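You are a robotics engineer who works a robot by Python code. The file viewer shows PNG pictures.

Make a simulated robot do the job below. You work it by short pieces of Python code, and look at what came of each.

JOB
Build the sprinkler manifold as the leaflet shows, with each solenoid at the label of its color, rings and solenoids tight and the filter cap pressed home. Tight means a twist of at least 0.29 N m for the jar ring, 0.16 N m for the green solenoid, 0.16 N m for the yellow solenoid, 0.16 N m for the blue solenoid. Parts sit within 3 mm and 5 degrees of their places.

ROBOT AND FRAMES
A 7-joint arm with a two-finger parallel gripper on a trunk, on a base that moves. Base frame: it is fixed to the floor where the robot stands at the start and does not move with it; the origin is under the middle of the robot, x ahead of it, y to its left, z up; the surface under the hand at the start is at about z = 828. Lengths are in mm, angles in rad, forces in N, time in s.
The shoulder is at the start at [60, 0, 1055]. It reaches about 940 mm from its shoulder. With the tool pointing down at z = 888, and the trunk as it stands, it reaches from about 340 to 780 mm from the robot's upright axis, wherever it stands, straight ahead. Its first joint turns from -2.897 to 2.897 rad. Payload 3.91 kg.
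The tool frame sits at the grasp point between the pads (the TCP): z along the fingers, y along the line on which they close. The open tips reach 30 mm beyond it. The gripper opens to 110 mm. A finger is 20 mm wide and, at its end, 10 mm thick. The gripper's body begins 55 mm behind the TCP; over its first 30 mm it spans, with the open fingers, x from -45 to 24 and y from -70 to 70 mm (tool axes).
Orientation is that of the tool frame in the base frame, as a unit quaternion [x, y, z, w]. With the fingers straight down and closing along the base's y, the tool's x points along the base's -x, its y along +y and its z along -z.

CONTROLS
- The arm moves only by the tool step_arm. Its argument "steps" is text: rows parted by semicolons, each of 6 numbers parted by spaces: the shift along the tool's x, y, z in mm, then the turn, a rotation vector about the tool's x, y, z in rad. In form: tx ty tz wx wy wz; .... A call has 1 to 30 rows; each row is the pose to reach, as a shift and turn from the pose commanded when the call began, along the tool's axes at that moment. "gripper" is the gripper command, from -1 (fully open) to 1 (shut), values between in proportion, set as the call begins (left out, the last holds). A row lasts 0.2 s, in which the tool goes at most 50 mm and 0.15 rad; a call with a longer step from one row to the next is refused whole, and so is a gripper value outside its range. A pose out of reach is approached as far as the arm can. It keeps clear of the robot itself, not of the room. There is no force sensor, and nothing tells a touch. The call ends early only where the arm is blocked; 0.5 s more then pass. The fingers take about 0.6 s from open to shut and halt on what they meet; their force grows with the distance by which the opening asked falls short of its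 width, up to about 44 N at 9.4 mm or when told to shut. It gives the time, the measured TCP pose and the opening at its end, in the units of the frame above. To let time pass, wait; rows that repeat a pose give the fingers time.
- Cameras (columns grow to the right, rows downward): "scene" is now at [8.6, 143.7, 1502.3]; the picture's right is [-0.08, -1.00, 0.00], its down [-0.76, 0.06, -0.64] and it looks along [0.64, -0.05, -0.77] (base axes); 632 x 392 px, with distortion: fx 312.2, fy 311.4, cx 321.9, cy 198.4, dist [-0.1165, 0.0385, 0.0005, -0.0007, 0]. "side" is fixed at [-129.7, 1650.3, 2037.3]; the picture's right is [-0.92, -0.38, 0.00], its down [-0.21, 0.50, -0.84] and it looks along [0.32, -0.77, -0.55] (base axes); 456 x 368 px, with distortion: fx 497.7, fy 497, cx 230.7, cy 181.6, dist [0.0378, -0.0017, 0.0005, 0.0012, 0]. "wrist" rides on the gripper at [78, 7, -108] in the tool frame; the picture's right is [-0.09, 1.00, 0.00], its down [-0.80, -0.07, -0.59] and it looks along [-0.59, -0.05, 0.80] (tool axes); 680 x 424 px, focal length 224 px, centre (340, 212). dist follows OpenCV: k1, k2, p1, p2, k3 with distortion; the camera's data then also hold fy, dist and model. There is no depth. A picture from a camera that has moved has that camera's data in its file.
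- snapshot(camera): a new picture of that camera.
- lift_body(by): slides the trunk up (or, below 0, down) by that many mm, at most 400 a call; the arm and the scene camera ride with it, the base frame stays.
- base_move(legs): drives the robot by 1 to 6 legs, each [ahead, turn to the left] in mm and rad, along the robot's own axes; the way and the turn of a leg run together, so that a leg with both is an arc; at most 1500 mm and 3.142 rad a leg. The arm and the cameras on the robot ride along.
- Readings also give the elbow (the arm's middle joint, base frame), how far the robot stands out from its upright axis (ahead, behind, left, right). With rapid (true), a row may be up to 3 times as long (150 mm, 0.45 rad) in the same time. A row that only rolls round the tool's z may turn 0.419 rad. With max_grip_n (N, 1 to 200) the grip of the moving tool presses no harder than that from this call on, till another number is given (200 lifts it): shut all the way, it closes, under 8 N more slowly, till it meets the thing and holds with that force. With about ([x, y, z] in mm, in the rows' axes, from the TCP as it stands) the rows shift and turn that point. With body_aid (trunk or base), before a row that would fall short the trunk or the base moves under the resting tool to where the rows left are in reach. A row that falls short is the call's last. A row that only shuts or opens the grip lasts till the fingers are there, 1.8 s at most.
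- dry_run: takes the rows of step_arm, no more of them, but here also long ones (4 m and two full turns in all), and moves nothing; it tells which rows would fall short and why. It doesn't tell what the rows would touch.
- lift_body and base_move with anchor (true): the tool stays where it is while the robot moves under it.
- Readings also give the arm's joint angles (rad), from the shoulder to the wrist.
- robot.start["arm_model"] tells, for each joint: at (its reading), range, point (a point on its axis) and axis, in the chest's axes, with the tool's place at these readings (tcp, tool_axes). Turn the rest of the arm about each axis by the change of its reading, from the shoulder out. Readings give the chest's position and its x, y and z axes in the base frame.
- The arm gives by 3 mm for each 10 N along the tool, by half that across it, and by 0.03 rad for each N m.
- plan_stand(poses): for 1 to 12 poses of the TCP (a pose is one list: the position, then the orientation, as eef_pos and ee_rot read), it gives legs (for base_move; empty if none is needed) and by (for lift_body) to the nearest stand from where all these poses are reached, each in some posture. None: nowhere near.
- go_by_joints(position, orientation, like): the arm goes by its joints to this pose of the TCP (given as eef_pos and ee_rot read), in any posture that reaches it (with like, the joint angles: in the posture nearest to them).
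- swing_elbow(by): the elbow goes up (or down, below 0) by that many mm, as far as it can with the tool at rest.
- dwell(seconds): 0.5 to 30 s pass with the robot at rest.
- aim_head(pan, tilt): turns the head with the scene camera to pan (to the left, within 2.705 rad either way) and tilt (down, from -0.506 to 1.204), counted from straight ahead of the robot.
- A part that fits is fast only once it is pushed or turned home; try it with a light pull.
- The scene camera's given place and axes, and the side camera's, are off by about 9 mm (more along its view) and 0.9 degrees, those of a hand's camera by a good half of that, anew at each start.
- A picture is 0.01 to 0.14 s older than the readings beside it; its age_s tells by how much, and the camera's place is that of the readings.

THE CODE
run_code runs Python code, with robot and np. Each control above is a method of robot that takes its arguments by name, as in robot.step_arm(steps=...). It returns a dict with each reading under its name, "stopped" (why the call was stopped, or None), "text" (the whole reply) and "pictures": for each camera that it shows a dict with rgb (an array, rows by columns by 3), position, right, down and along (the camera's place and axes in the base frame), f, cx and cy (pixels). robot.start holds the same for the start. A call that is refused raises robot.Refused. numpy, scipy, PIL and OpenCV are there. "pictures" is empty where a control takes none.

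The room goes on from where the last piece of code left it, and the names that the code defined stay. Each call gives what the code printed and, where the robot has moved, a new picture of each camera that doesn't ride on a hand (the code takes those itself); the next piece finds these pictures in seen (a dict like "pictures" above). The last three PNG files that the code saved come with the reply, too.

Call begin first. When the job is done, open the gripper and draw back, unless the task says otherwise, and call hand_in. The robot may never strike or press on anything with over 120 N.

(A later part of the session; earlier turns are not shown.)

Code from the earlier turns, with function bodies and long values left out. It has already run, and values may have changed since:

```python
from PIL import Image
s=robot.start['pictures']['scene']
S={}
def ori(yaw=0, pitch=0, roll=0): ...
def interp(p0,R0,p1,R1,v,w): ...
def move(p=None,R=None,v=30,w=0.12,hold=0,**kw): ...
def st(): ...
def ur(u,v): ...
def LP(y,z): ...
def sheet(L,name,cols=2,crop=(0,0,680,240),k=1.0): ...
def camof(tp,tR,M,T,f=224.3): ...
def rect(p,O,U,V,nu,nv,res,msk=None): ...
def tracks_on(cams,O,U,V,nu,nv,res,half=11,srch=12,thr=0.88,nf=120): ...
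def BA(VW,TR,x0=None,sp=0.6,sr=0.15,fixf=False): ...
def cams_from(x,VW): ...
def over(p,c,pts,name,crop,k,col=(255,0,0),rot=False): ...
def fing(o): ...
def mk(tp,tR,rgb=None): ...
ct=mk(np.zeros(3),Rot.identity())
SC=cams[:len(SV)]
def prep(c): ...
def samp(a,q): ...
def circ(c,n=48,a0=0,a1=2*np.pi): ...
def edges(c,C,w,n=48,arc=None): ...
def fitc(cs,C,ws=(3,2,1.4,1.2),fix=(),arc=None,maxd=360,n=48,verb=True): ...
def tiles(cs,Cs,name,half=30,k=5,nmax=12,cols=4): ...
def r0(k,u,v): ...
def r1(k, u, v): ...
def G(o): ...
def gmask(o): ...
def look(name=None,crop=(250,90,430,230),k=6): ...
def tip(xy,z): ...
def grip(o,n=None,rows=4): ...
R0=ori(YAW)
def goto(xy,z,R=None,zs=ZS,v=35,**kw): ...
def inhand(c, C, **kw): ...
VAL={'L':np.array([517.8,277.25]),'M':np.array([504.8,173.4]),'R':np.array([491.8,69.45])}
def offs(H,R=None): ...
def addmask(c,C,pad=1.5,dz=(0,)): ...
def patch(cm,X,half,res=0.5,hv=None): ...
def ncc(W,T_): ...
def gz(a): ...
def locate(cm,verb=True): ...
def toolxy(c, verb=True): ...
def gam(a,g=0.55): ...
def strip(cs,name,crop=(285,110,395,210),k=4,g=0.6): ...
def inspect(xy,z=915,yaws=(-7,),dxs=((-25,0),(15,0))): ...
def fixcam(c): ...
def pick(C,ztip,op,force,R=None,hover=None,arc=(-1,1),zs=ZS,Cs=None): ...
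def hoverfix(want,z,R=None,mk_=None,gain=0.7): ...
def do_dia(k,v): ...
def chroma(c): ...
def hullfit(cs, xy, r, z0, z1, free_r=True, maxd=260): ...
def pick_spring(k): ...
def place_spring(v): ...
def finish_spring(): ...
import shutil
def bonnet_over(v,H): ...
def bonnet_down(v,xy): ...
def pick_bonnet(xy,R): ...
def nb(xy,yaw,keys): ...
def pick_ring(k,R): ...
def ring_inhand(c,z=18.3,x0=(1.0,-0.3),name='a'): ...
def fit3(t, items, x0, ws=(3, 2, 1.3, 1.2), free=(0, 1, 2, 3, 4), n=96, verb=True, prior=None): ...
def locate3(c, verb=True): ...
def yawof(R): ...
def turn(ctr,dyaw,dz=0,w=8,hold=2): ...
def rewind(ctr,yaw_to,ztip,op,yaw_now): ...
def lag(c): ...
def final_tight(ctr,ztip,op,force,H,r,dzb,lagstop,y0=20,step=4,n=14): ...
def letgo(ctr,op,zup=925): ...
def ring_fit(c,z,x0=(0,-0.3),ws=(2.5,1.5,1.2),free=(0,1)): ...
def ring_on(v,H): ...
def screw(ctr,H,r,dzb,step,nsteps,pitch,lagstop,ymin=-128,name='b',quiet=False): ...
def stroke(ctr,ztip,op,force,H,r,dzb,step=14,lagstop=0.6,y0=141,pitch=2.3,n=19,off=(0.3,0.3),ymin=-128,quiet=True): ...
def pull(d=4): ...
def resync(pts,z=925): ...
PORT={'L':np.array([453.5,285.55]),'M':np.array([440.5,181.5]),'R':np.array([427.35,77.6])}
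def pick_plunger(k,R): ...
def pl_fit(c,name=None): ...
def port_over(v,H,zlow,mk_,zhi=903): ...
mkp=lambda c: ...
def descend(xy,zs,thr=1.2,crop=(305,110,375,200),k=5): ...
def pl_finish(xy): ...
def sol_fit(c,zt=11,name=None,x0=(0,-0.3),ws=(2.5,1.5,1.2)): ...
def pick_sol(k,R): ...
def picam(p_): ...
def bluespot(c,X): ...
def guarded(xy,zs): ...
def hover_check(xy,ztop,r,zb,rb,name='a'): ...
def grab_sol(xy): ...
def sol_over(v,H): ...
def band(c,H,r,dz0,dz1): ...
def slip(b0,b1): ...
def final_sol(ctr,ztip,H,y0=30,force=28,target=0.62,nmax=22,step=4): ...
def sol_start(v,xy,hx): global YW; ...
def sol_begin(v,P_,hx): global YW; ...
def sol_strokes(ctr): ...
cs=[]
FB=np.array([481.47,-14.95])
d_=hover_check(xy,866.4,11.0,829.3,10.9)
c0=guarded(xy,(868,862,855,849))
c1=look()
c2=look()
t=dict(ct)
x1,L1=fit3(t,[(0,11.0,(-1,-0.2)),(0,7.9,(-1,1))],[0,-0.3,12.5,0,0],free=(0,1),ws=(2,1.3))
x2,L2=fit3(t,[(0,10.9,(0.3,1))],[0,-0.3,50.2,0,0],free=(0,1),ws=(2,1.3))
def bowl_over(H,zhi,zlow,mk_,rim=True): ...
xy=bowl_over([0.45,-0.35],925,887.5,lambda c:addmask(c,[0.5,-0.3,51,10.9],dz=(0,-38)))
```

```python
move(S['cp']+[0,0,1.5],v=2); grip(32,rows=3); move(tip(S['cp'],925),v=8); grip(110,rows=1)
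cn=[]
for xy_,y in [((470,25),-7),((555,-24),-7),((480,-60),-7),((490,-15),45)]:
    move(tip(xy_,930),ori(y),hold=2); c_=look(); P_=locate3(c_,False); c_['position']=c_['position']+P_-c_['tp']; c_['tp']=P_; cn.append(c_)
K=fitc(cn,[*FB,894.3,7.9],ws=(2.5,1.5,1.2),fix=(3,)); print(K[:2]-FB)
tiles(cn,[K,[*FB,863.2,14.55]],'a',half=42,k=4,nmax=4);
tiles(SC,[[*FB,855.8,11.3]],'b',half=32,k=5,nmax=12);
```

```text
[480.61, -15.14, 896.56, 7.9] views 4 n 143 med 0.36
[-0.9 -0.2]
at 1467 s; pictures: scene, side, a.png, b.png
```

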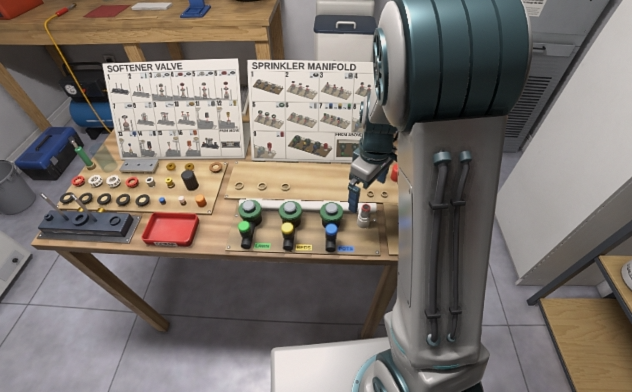

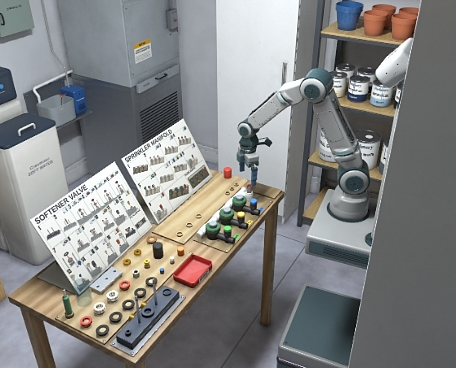

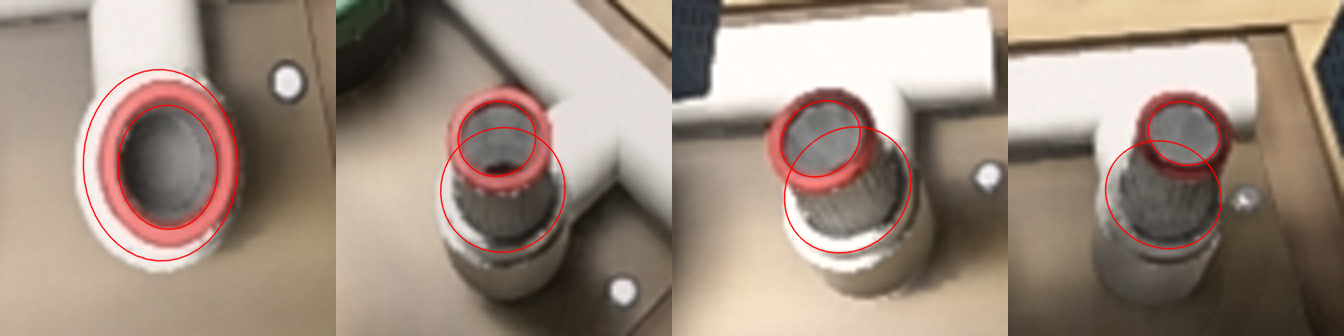

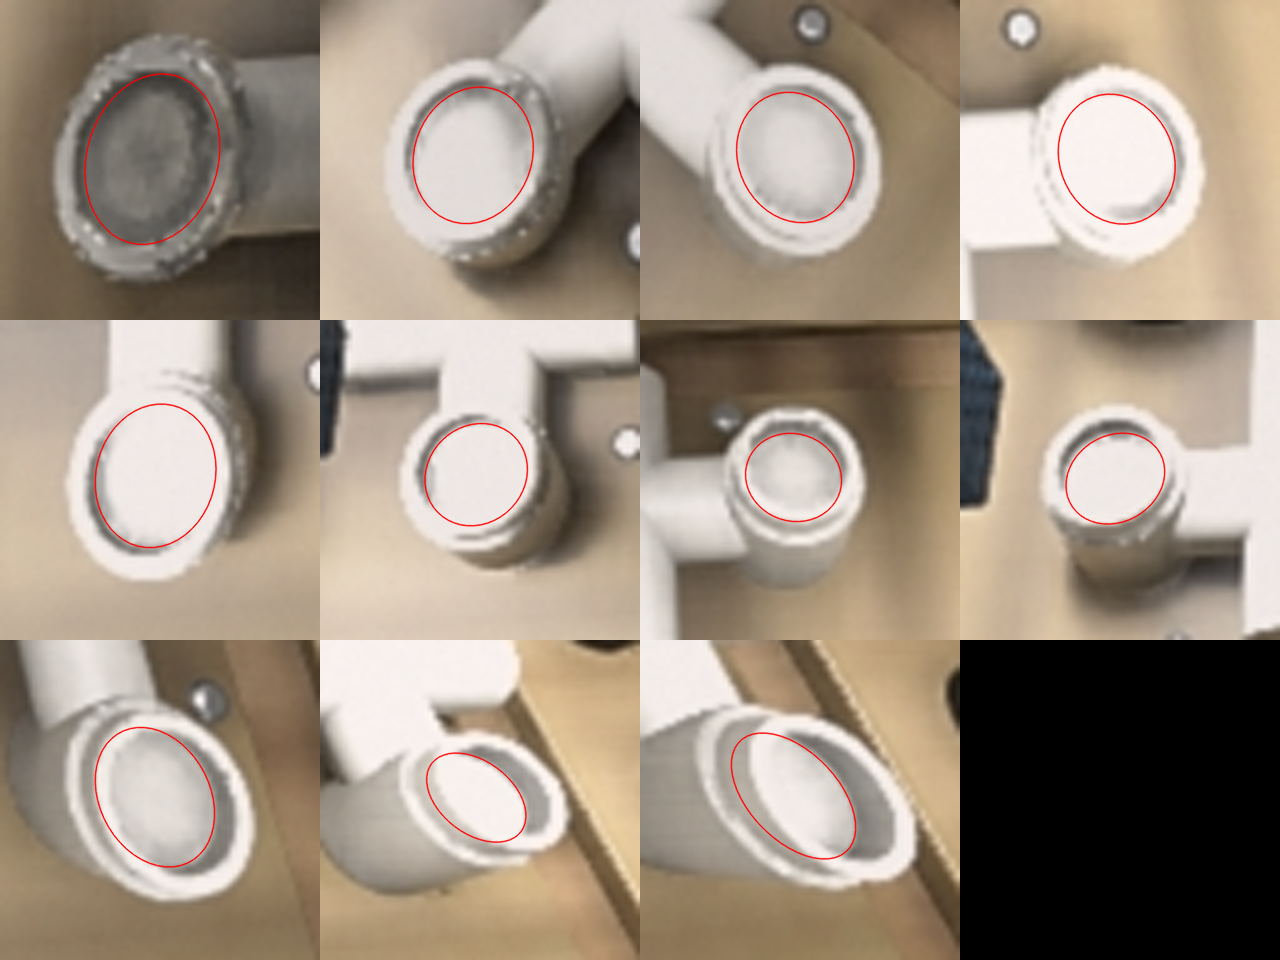

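```python
xy=np.array([635.85,-144.1]); move(tip(S['cp'],930),R0); grip(46,rows=3); goto(xy,886,R0,zs=930); d_=hover_check(xy,869.2,17.62,828.5,17.85)
assert np.linalg.norm(d_)<1.5
xy=xy+0.4*d_
c0=guarded(xy,(872,866,858,848)); print(c0['mp']-c0['cp'])
print('opening',grip(0,20,rows=6)); c1=look(); assert 32<S['open']<37
move(tip(xy,930),v=10,hold=1); c2=look()
t=dict(ct);t['rgb']=c2['rgb']
x1,L1=fit3(t,[(0,17.62,(-1,-0.3))],[0,-0.3,8.8,0,0],free=(0,1),ws=(2,1.3)); x2,L2=fit3(t,[(0,17.85,(0.3,1))],[0,-0.3,49.5,0,0],free=(0,1),ws=(2,1.3))
Image.fromarray(gam(over(c2,t,L1+L2,None,(295,105,385,220),6,rot=True),0.6)).save('c.png'); strip([c0,c1,c2],'b',crop=(295,105,385,220),k=4.5)
```

```text
[635.95, -143.95, 869.2, 17.62] views 1 n 46 med 0.16
[636.47, -144.07, 828.5, 17.85] views 1 n 45 med 0.19
corr [0. 0.] [ 0.6 -0.1] [ 0.1  0.3 -0.5]
[-0.7 -1.  -0.6]
opening 35.6
[-0.22, -0.29, 8.8, 0.0, 0.0] [35] 0.18
[-0.44, -0.26, 49.5, 0.0, 0.0] [36] 0.19
at 1487 s; pictures: scene, side, a.png, c.png, b.png
```

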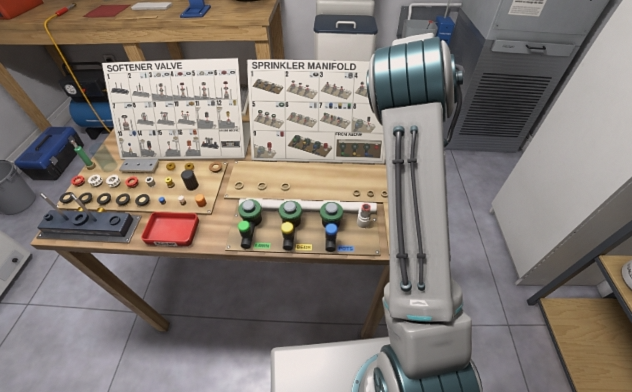

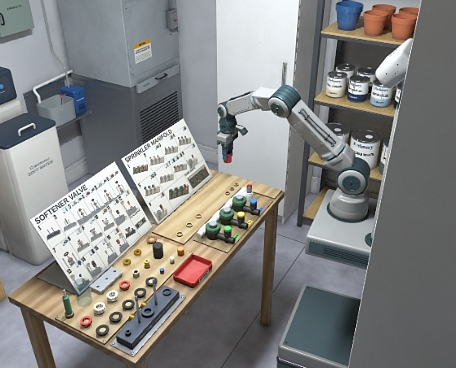

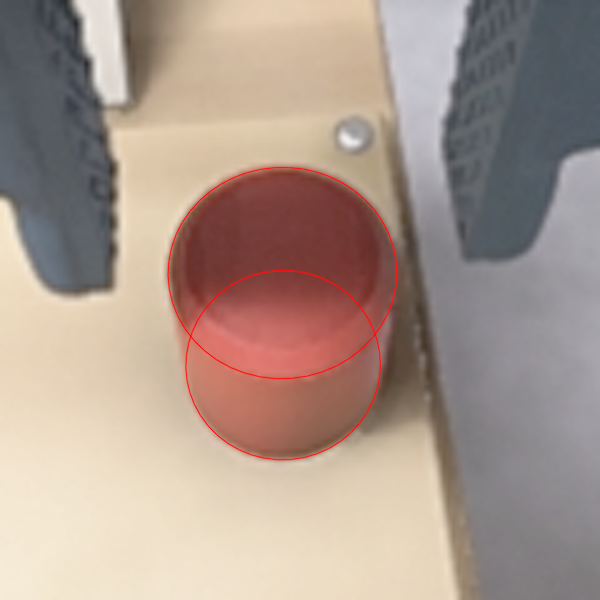

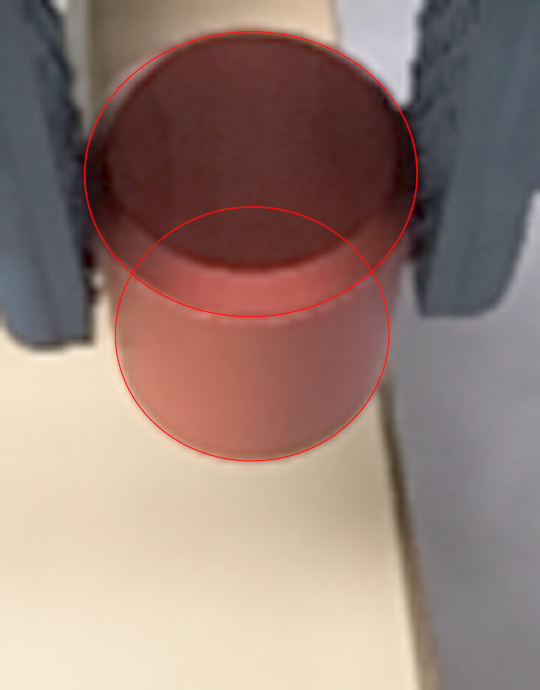

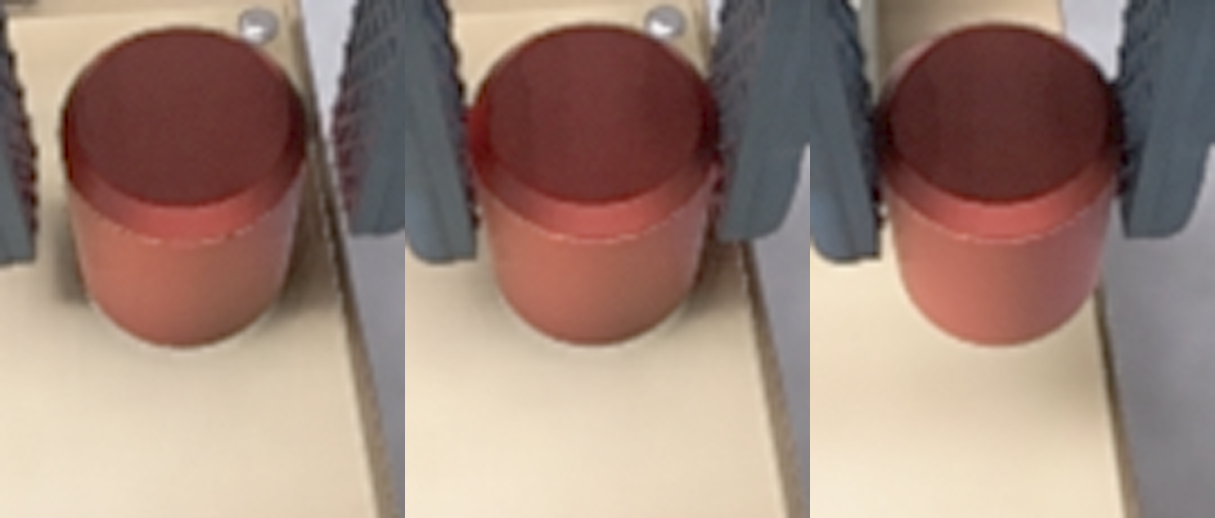

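```python
move(tip(S['cp'],935))
Hc=[-0.4,-0.3]
xy=bowl_over(Hc,935,919,lambda c:None,rim=False); shutil.copy('a.png','b.png')
P_=descend(xy,(914,909,900,892,887),thr=1.6,crop=(295,85,385,215),k=3.7); print(P_[:2]-(FB-offs(Hc,R0)))
```

```text
n 3 pos [481.22, -14.92, 965.09] -cmd [0.11, -0.31, 0.09] read-cmd [-0.0, -0.7, -0.6] rot [-0.14, -0.06, -0.13]
n 3 pos [481.79, -13.8, 949.45] -cmd [0.75, 0.59, 0.45] read-cmd [0.1, 0.6, -0.1] rot [-0.13, 0.03, -0.21]
err [0.7 0.8]
n 3 pos [481.56, -14.57, 949.26] -cmd [0.9, 0.26, 0.26] read-cmd [0.6, 0.1, -0.4] rot [-0.15, 0.01, -0.13]
err [0.5 0. ]
n 3 pos [480.46, -14.54, 949.11] -cmd [0.05, 0.3, 0.11] read-cmd [-0.3, -0.3, -0.4] rot [-0.12, -0.03, -0.18]
err [-0.6  0.1]
n 3 pos [480.65, -14.59, 949.16] -cmd [-0.12, 0.29, 0.16] read-cmd [-0.7, -0.3, -0.5] rot [-0.12, 0.03, -0.18]
err [-0.5  0. ]
n 3 pos [481.13, -15.31, 944.95] -cmd [0.18, -0.43, 0.95] read-cmd [1.3, -0.5, 0.5] rot [-0.11, 0.04, -0.13]
n 2 pos [481.74, -14.75, 939.4] -cmd [0.79, 0.13, 0.4] read-cmd [0.7, -0.4, -0.1] rot [-0.13, 0.01, -0.16]
n 2 pos [481.84, -15.12, 930.35] -cmd [0.89, -0.23, 0.35] read-cmd [1.0, -0.4, -0.0] rot [-0.14, 0.01, -0.17]
n 1 pos [481.6, -14.6, 922.08] -cmd [0.65, 0.29, 0.08] read-cmd [0.8, -0.4, 0.2] rot [-0.19, -0.09, -0.1]
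n 1 pos [480.9, -14.29, 917.64] -cmd [-0.06, 0.59, 0.64] read-cmd [-0.7, 0.3, 0.7] rot [-0.11, 0.01, -0.16]
[-0.2  0.3]
at 1500 s; pictures: scene, side, b.png, a.png
```

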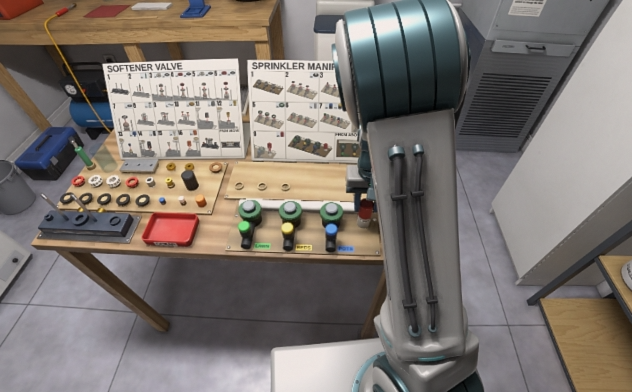

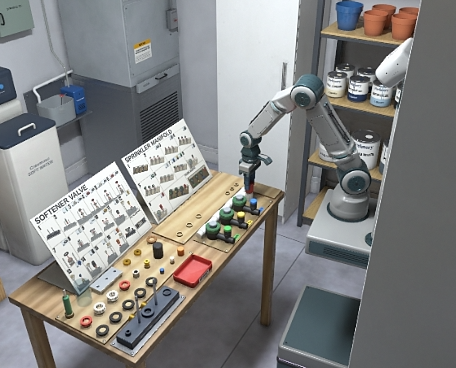

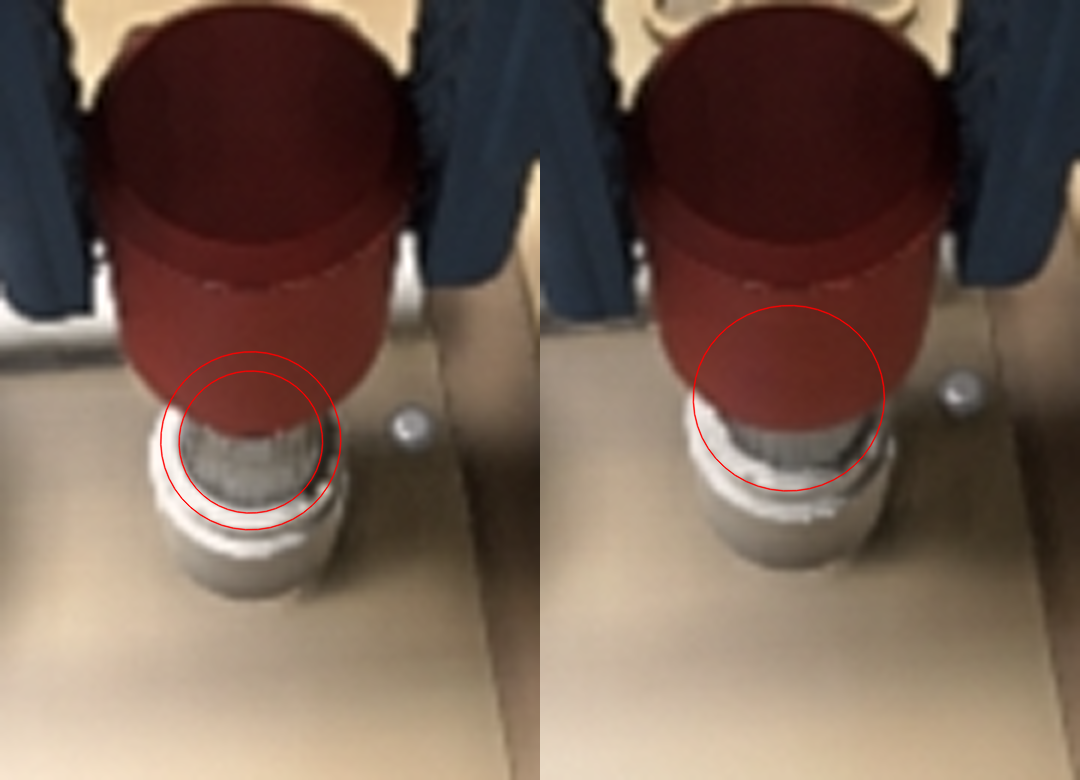

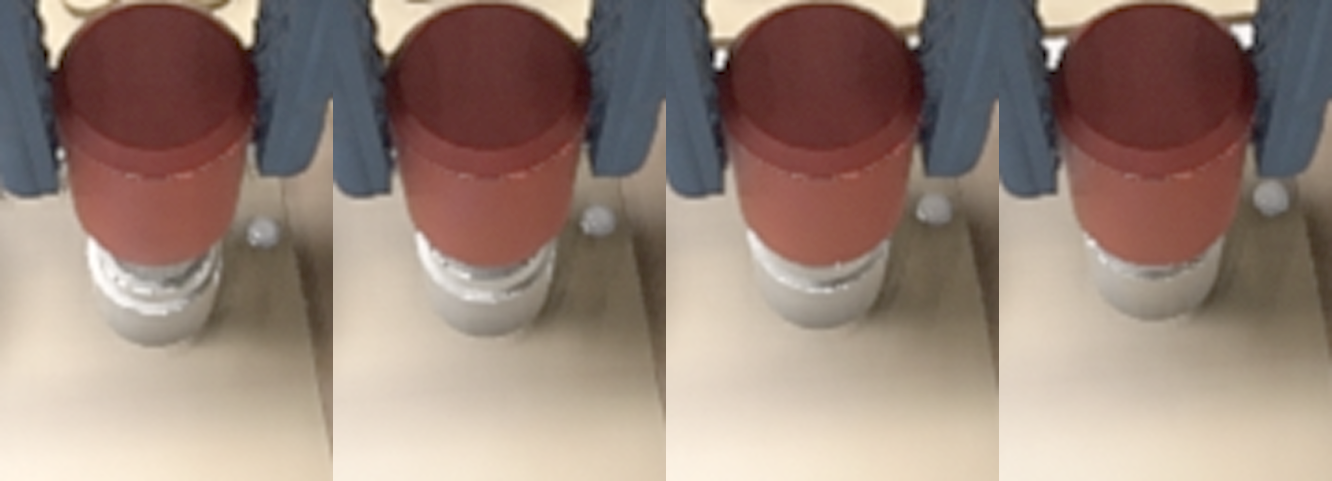

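```python
xy=xy+[-0.2,-0.1]
P_=descend(xy,(884.5,882.5,881,879.5,878,876.5,875,873.5),thr=1.8,crop=(295,85,385,215),k=3.7)
```

```text
n 1 pos [481.17, -14.2, 915.05] -cmd [0.42, 0.78, 0.55] read-cmd [0.6, 0.1, 0.6] rot [-0.15, 0.03, -0.17]
n 1 pos [481.3, -13.97, 912.23] -cmd [0.54, 1.01, -0.27] read-cmd [0.2, 0.0, -0.1] rot [-0.16, 0.03, -0.12]
n 1 pos [481.46, -13.75, 911.62] -cmd [0.71, 1.24, 0.62] read-cmd [0.9, 0.5, 0.7] rot [-0.15, -0.03, -0.1]
n 1 pos [481.08, -14.65, 910.39] -cmd [0.33, 0.33, 0.89] read-cmd [-0.0, 0.1, 1.0] rot [-0.16, -0.09, -0.15]
n 1 pos [481.44, -14.72, 908.61] -cmd [0.68, 0.26, 0.61] read-cmd [1.1, -0.4, 0.7] rot [-0.07, -0.04, -0.11]
n 1 pos [481.44, -14.64, 906.18] -cmd [0.69, 0.34, -0.32] read-cmd [1.1, -0.4, -0.2] rot [-0.15, -0.03, -0.14]
n 1 pos [481.39, -14.13, 905.76] -cmd [0.64, 0.85, 0.76] read-cmd [1.0, -0.0, 0.9] rot [-0.12, -0.03, -0.13]
n 1 pos [481.31, -14.11, 905.78] -cmd [0.55, 0.87, 2.28] read-cmd [1.0, 0.0, 2.4] rot [-0.13, -0.11, -0.14]
contact at tip z 875.7761241631238
at 1506 s; pictures: scene, side, a.png
```

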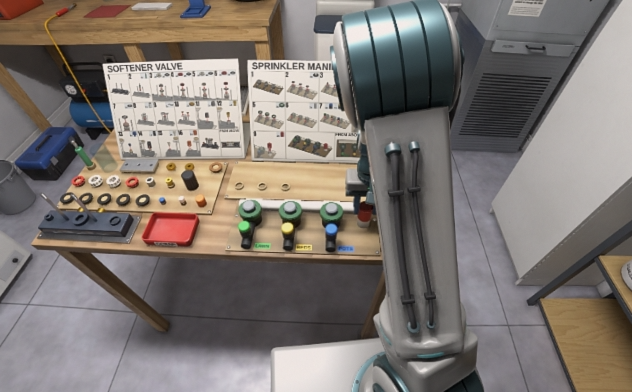

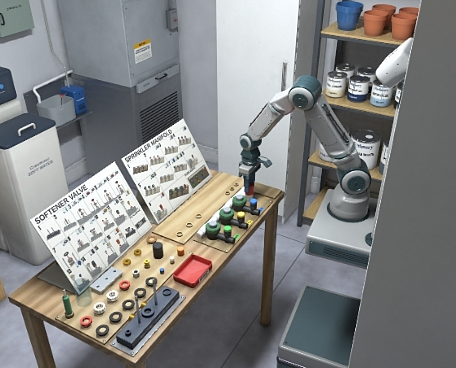

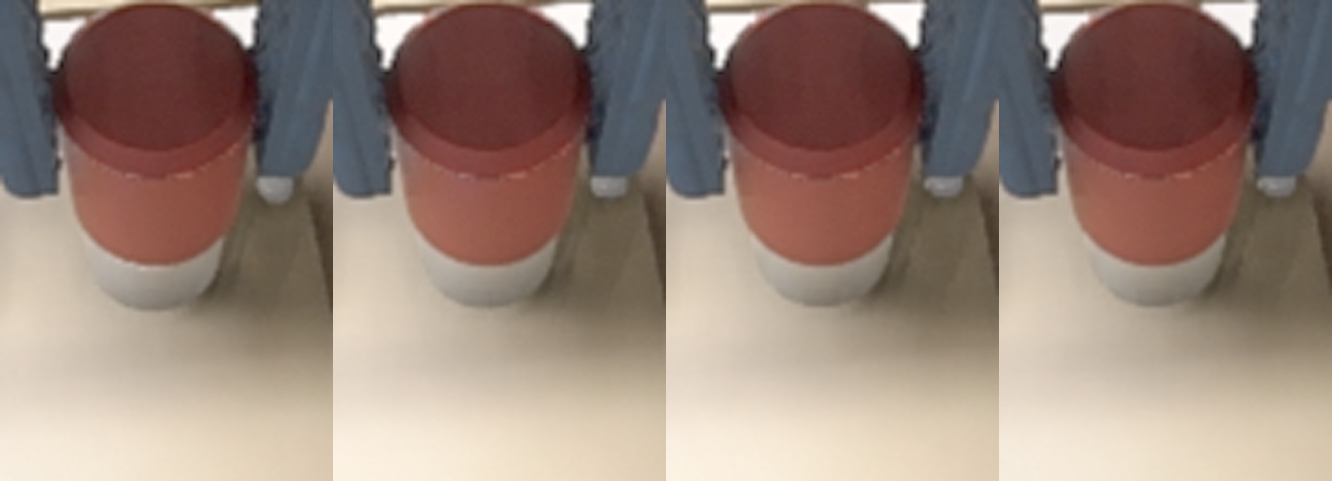

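```python
for z0,r0 in ((856,17.3),(853,17.3)):
    sh=fitc(SC+cs,[*FB,z0,r0],fix=(0,1),ws=(1.5,1.2,1.2),arc=(0,1))
print(grip(0,40,rows=3))
L=[]
for z in (871.5,869.5,867.5,865.5):
    move(tip(xy,z),v=1,hold=2); c_=look(); P_=locate3(c_); L.append(c_)
    x1,_=fit3(dict(ct,rgb=c_['rgb']),[(0,17.85,(0.3,1))],[-0.4,-0.3,49.5,0,0],free=(1,2),ws=(2,1.3))
    print('  force ~%.0f N'%((P_[2]-c_['cp'][2]-0.3)/0.3),'cap bottom',P_[2]-x1[2])
strip(L,'a',crop=(295,85,385,215),k=3.7)
tiles(SC,[sh],'b',half=32,k=5,nmax=12);
```

```text
[481.47, -14.95, 854.74, 16.59] views 15 n 268 med 0.28
[481.47, -14.95, 854.72, 16.58] views 15 n 265 med 0.26
34.9
n 1 pos [481.3, -14.2, 905.78] -cmd [0.54, 0.79, 4.28] read-cmd [1.0, -0.0, 4.4] rot [-0.05, -0.12, -0.13]
[-0.4, -0.28, 49.6, 0.0, 0.0] [39] 0.21
  force ~13 N cap bottom 856.1813180452683
n 1 pos [481.3, -14.19, 905.79] -cmd [0.55, 0.79, 6.29] read-cmd [1.0, -0.0, 6.4] rot [-0.05, -0.13, -0.13]
[-0.4, -0.3, 49.61, 0.0, 0.0] [39] 0.21
  force ~20 N cap bottom 856.1815533531312
n 1 pos [481.32, -14.19, 905.79] -cmd [0.57, 0.8, 8.29] read-cmd [1.0, -0.0, 8.4] rot [-0.11, -0.13, -0.11]
[-0.4, -0.31, 49.63, 0.0, 0.0] [38] 0.21
  force ~27 N cap bottom 856.1588523283427
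n 1 pos [481.34, -14.14, 905.75] -cmd [0.58, 0.84, 10.25] read-cmd [1.0, 0.4, 10.3] rot [-0.05, -0.14, -0.11]
[-0.4, -0.31, 49.66, 0.0, 0.0] [38] 0.2
  force ~33 N cap bottom 856.0938084407135
at 1511 s; pictures: scene, side, a.png, b.png
```

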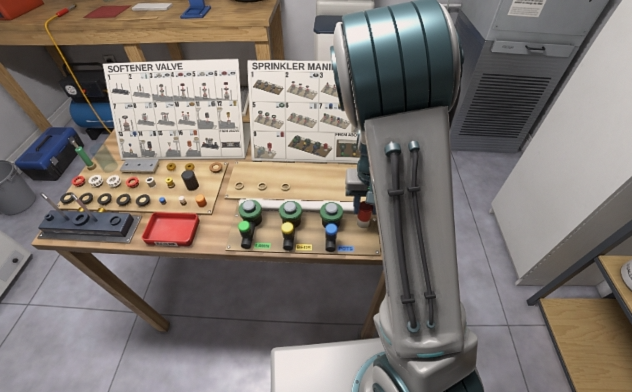

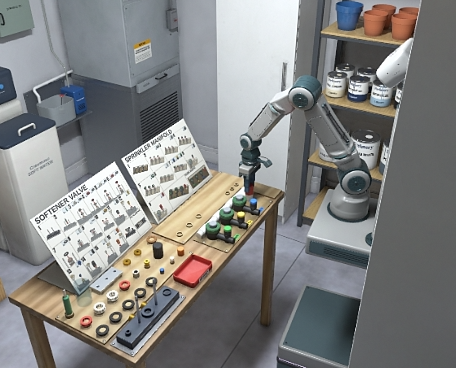

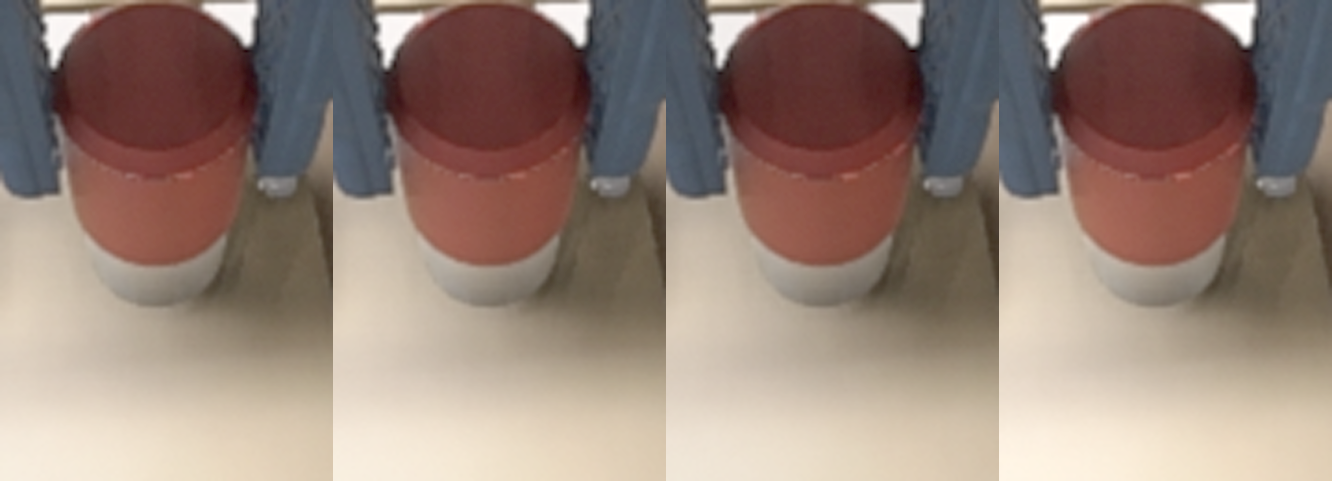

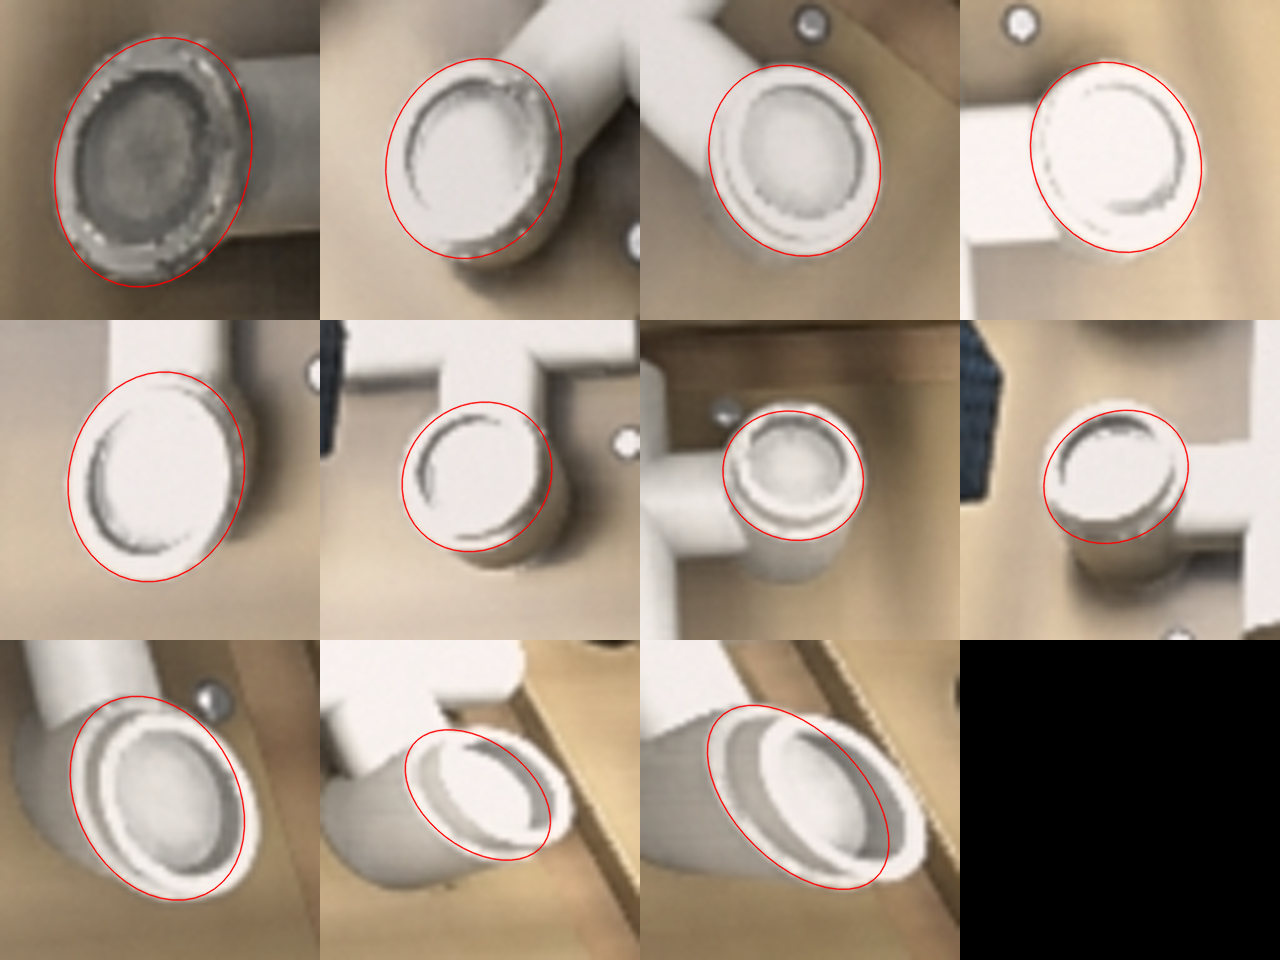

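```python
L=[]
for z in (875.5,876.7,877.7):
    move(tip(xy,z),v=2,hold=2); c_=look(); P_=locate3(c_); L.append(c_)
strip(L,'a',crop=(295,85,385,215),k=3.7)
```

```text
n 1 pos [481.38, -14.06, 905.78] -cmd [0.63, 0.93, 0.28] read-cmd [1.1, 0.4, 0.3] rot [-0.12, -0.11, -0.1]
n 1 pos [481.39, -14.14, 905.83] -cmd [0.64, 0.85, -0.87] read-cmd [1.1, 0.4, -0.8] rot [-0.04, -0.11, -0.1]
n 1 pos [481.4, -14.03, 905.87] -cmd [0.64, 0.96, -1.83] read-cmd [1.2, 0.4, -1.8] rot [-0.12, -0.09, -0.1]
at 1514 s; pictures: scene, side, a.png
```

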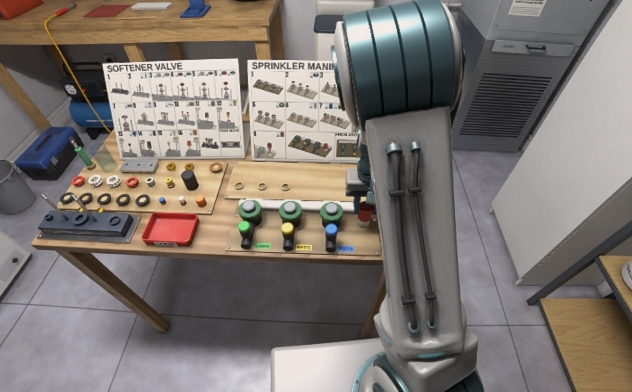

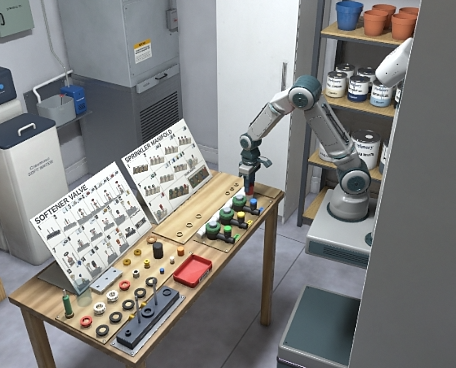

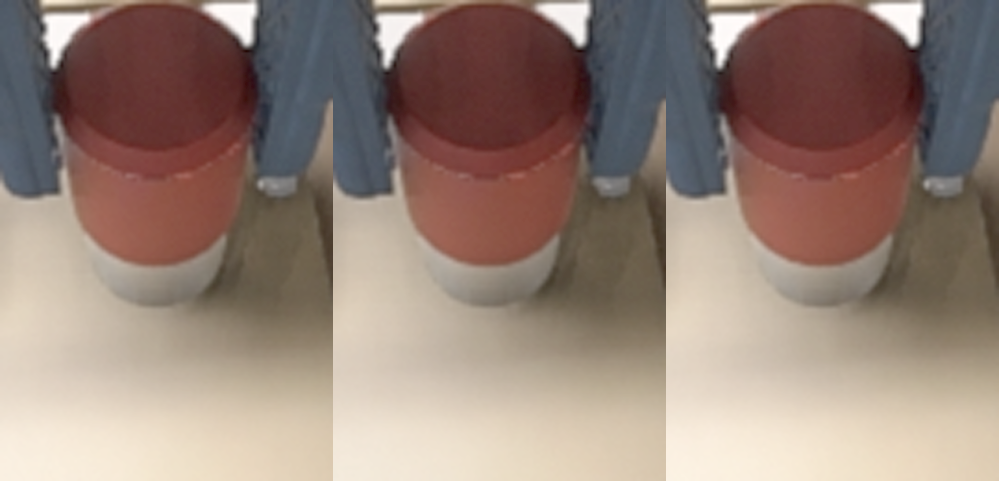

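```python
move(tip(xy,878.7),v=1,hold=2); c_=look(); Pp=locate3(c_)
move(tip(xy,865),v=1.5,hold=3); c_=look(); Pq=locate3(c_)
move(tip(xy,875.5),v=2,hold=1); print(grip(48,rows=4)); move(tip(xy,935),v=8); grip(110,rows=2)
```

```text
n 1 pos [481.4, -14.11, 905.88] -cmd [0.64, 0.87, -2.82] read-cmd [1.2, 0.4, -2.8] rot [-0.04, -0.1, -0.09]
n 1 pos [481.34, -14.23, 905.75] -cmd [0.59, 0.76, 10.75] read-cmd [1.1, 0.3, 10.8] rot [0.05, -0.23, -0.09]
48.1
at 1523 s; pictures: scene, side
```

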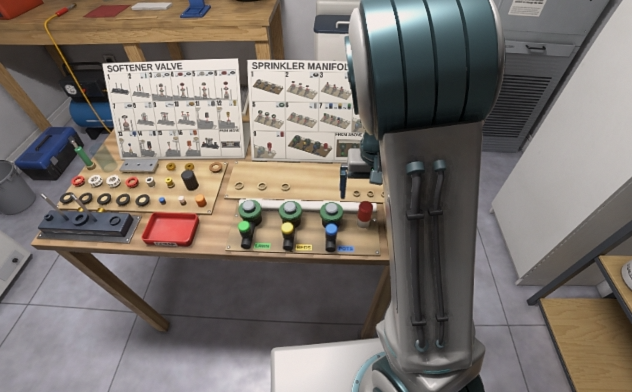

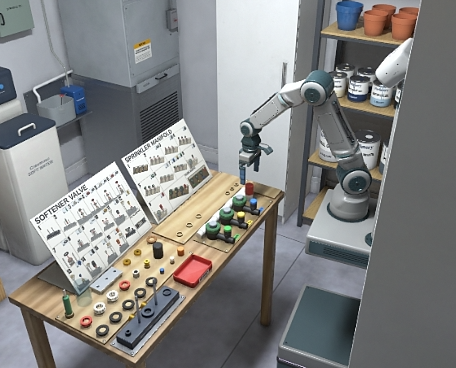

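```python
ci=[]
for xy_,o in [((480,-10),(-7,0)),((480,80),(-7,0)),((490,180),(-7,0)),((500,285),(-7,0)),((545,225),(-7,0)),((535,120),(-7,0)),((535,20),(-7,0))]:
    move(tip(xy_,945),ori(*o),hold=2); c_=look(); P_=locate3(c_,False); c_['position']=c_['position']+P_-c_['tp']; c_['tp']=P_; ci.append(c_)
for v in 'LMR':
    print(v,'ring',end=' ');K=fitc(ci,[*VAL[v],874.8,29.0],fix=(3,),arc=(-1,0.1),ws=(2,1.3,1.2),maxd=280)
    print(v,'dome',end=' ');K=fitc(ci,[*VAL[v],891.5,12.65],fix=(3,),ws=(2,1.3,1.2),maxd=280)
    print(v,'sol ',end=' ');K=fitc(ci,[*PORT[v],891,13.55],fix=(3,),arc=(-1,0.1),ws=(2,1.3,1.2),maxd=280)
print('cap',end=' ');K=fitc(ci,[*FB,897,17.62],fix=(3,),arc=(-1,0.1),ws=(2,1.3,1.2),maxd=280)
lo=[]
for xy_ in [(480,20),(500,220)]:
    move([xy_[0],xy_[1],985],ori(-7,25),hold=1); lo.append(look())
sheet(lo,'a',cols=1,crop=(100,0,580,235),k=2.6)
```

```text
L ring [517.44, 277.4, 876.56, 29.0] views 4 n 85 med 0.3
L dome [517.52, 277.93, 892.87, 12.65] views 4 n 145 med 0.31
L sol  [453.43, 285.11, 891.7, 13.55] views 3 n 72 med 0.26
M ring [504.51, 173.58, 876.13, 29.0] views 6 n 117 med 0.34
M dome [504.25, 173.7, 892.69, 12.65] views 7 n 237 med 0.37
M sol  [440.5, 181.58, 891.88, 13.55] views 5 n 97 med 0.23
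R ring [491.87, 69.68, 875.87, 29.0] views 6 n 119 med 0.36
R dome [491.9, 69.66, 892.42, 12.65] views 6 n 195 med 0.4
R sol  [427.6, 77.69, 891.37, 13.55] views 5 n 97 med 0.22
cap [481.96, -15.43, 896.81, 17.62] views 4 n 85 med 0.22
at 1534 s; pictures: scene, side, a.png
```

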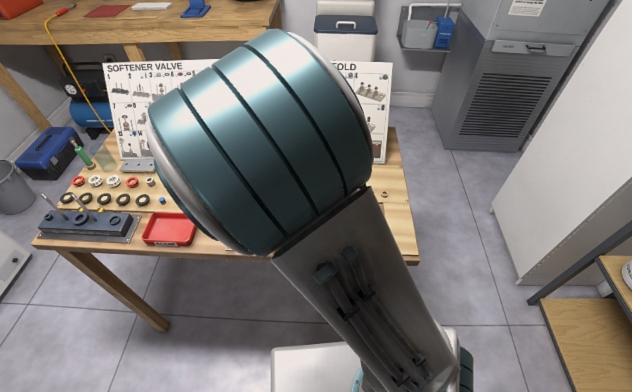

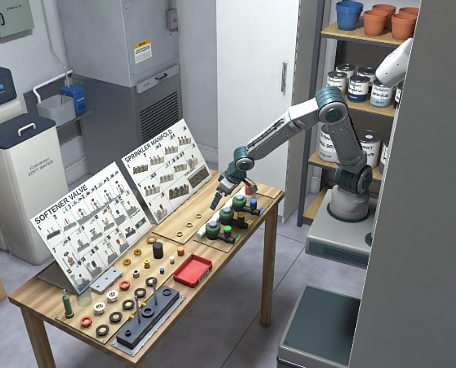

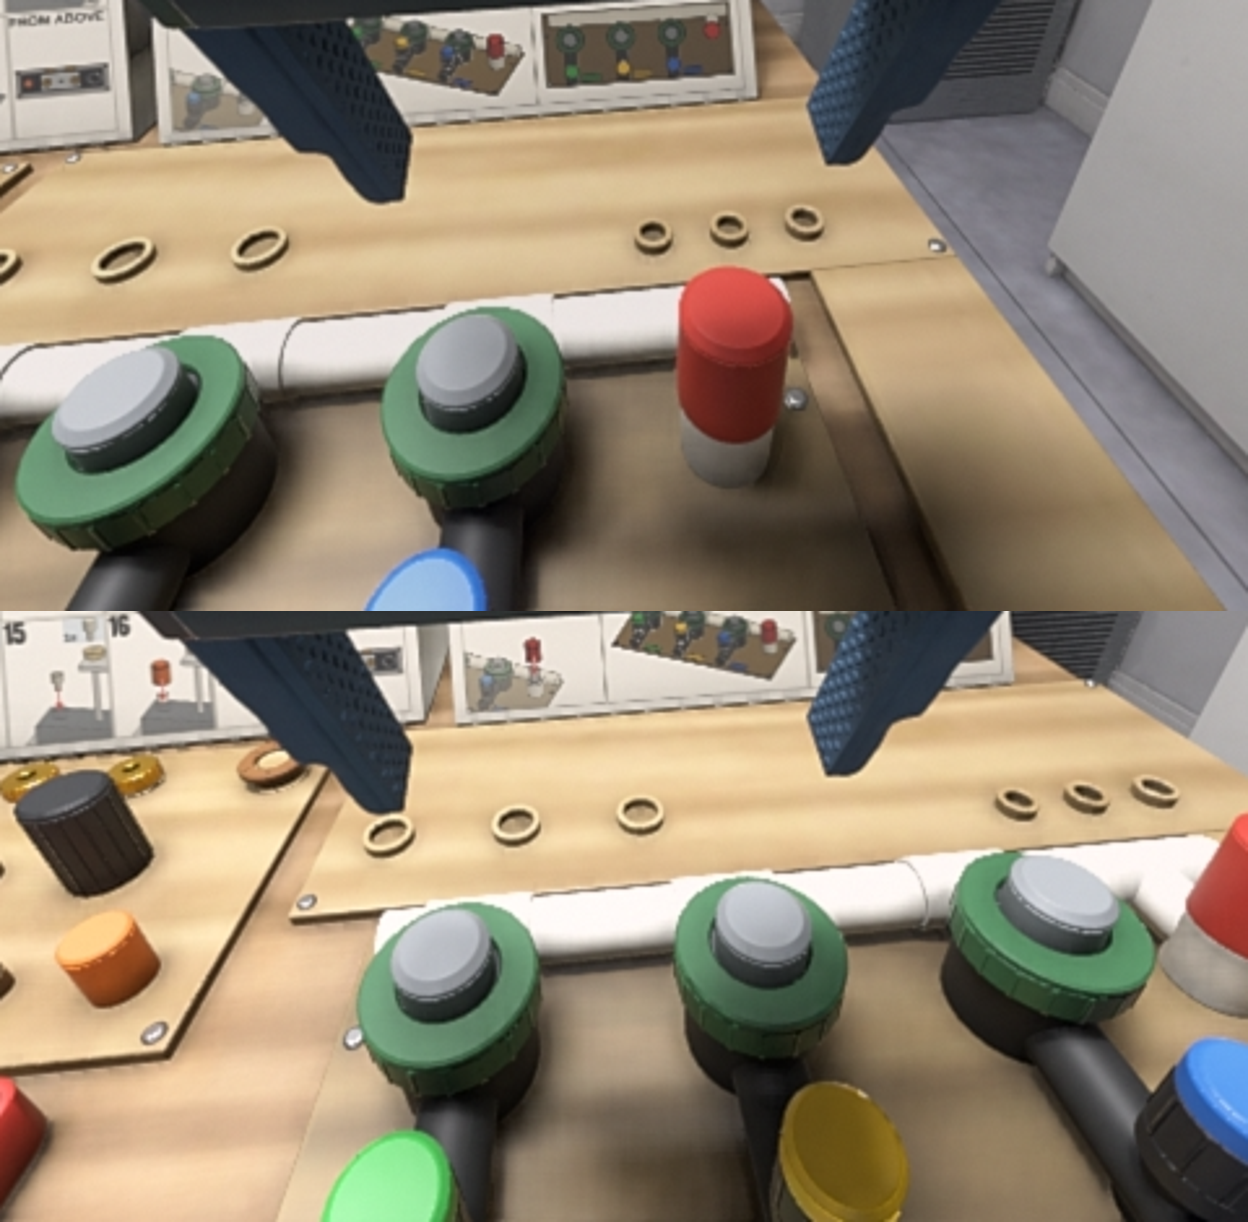

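```python
move([490,150,1080],R0); move([468.4,63.6,1179.4],ori(0),hold=2,gripper=-1); st()
e=robot.snapshot(camera='scene')['pictures']['scene']
a=np.vstack([s['rgb'][120:280,20:440],e['rgb'][120:280,20:440]])
Image.fromarray(a).resize((1260,960),Image.LANCZOS).save('a.png')
```

```text
t 1537.1 p [ 469.2   62.4 1178.8] cmd [ 468.4   63.6 1179.4] rot err deg [0.34, -0.11, -0.11] open 110.2 q [-0.81, 0.09, -0.7, 1.74, 0.06, 1.33, 0.09]
at 1537 s; pictures: scene, side, a.png
```

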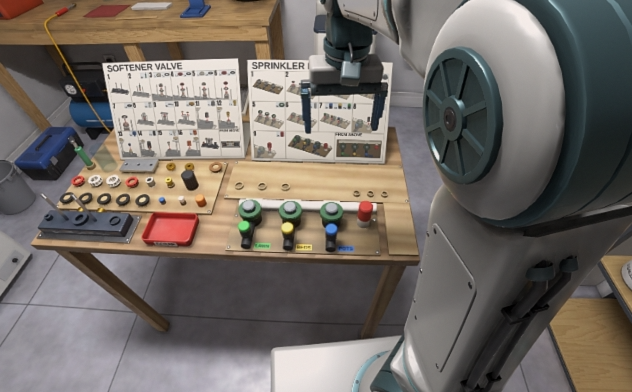

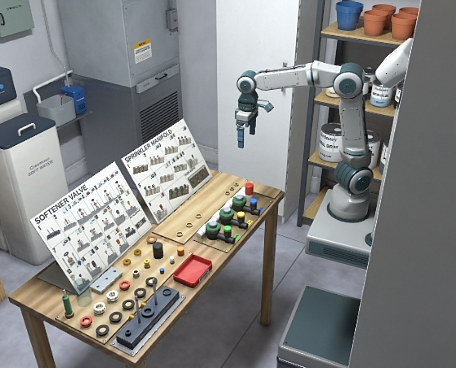

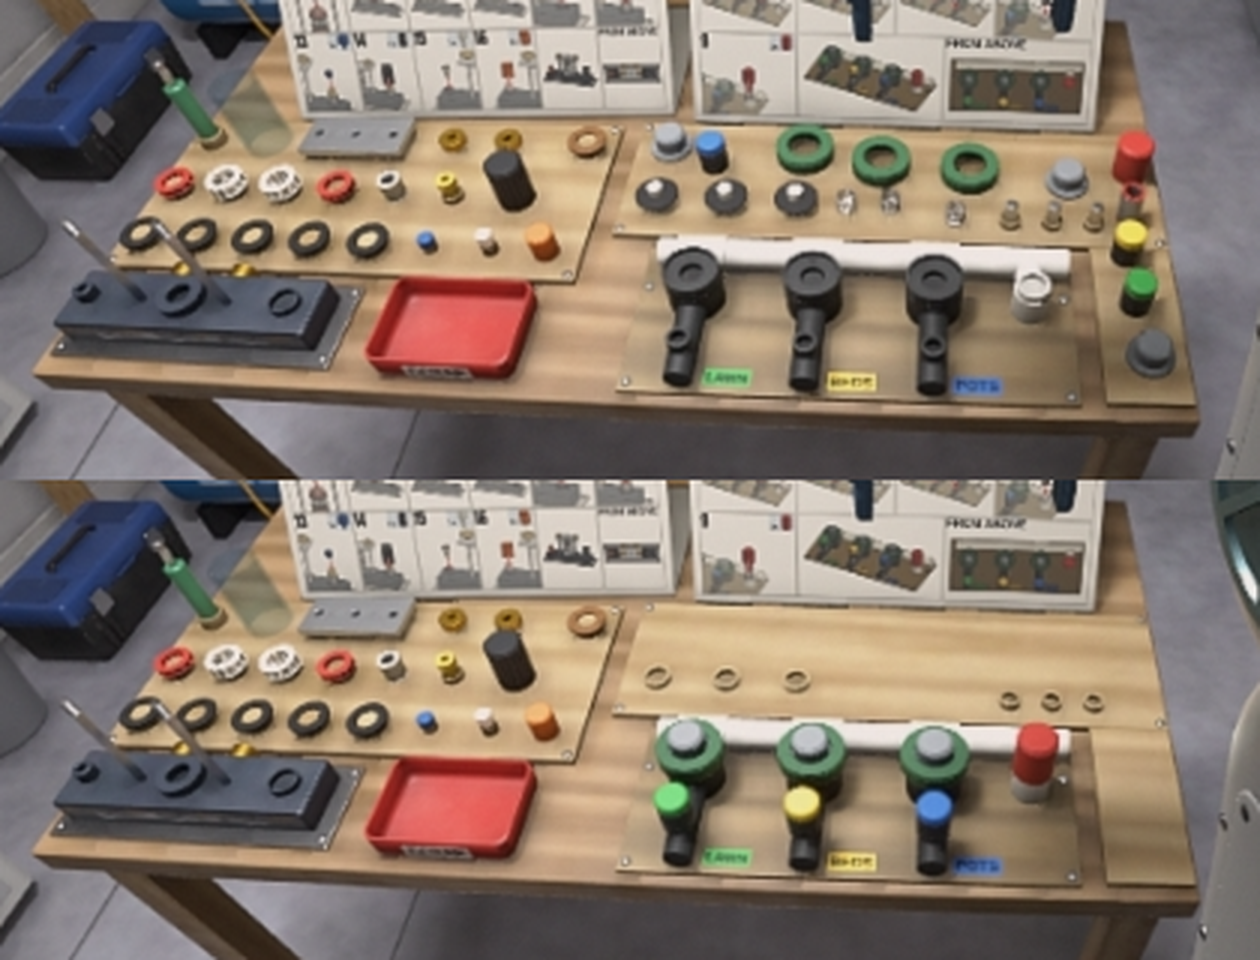

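Request:
hand_in()

```text
Handed in.
```

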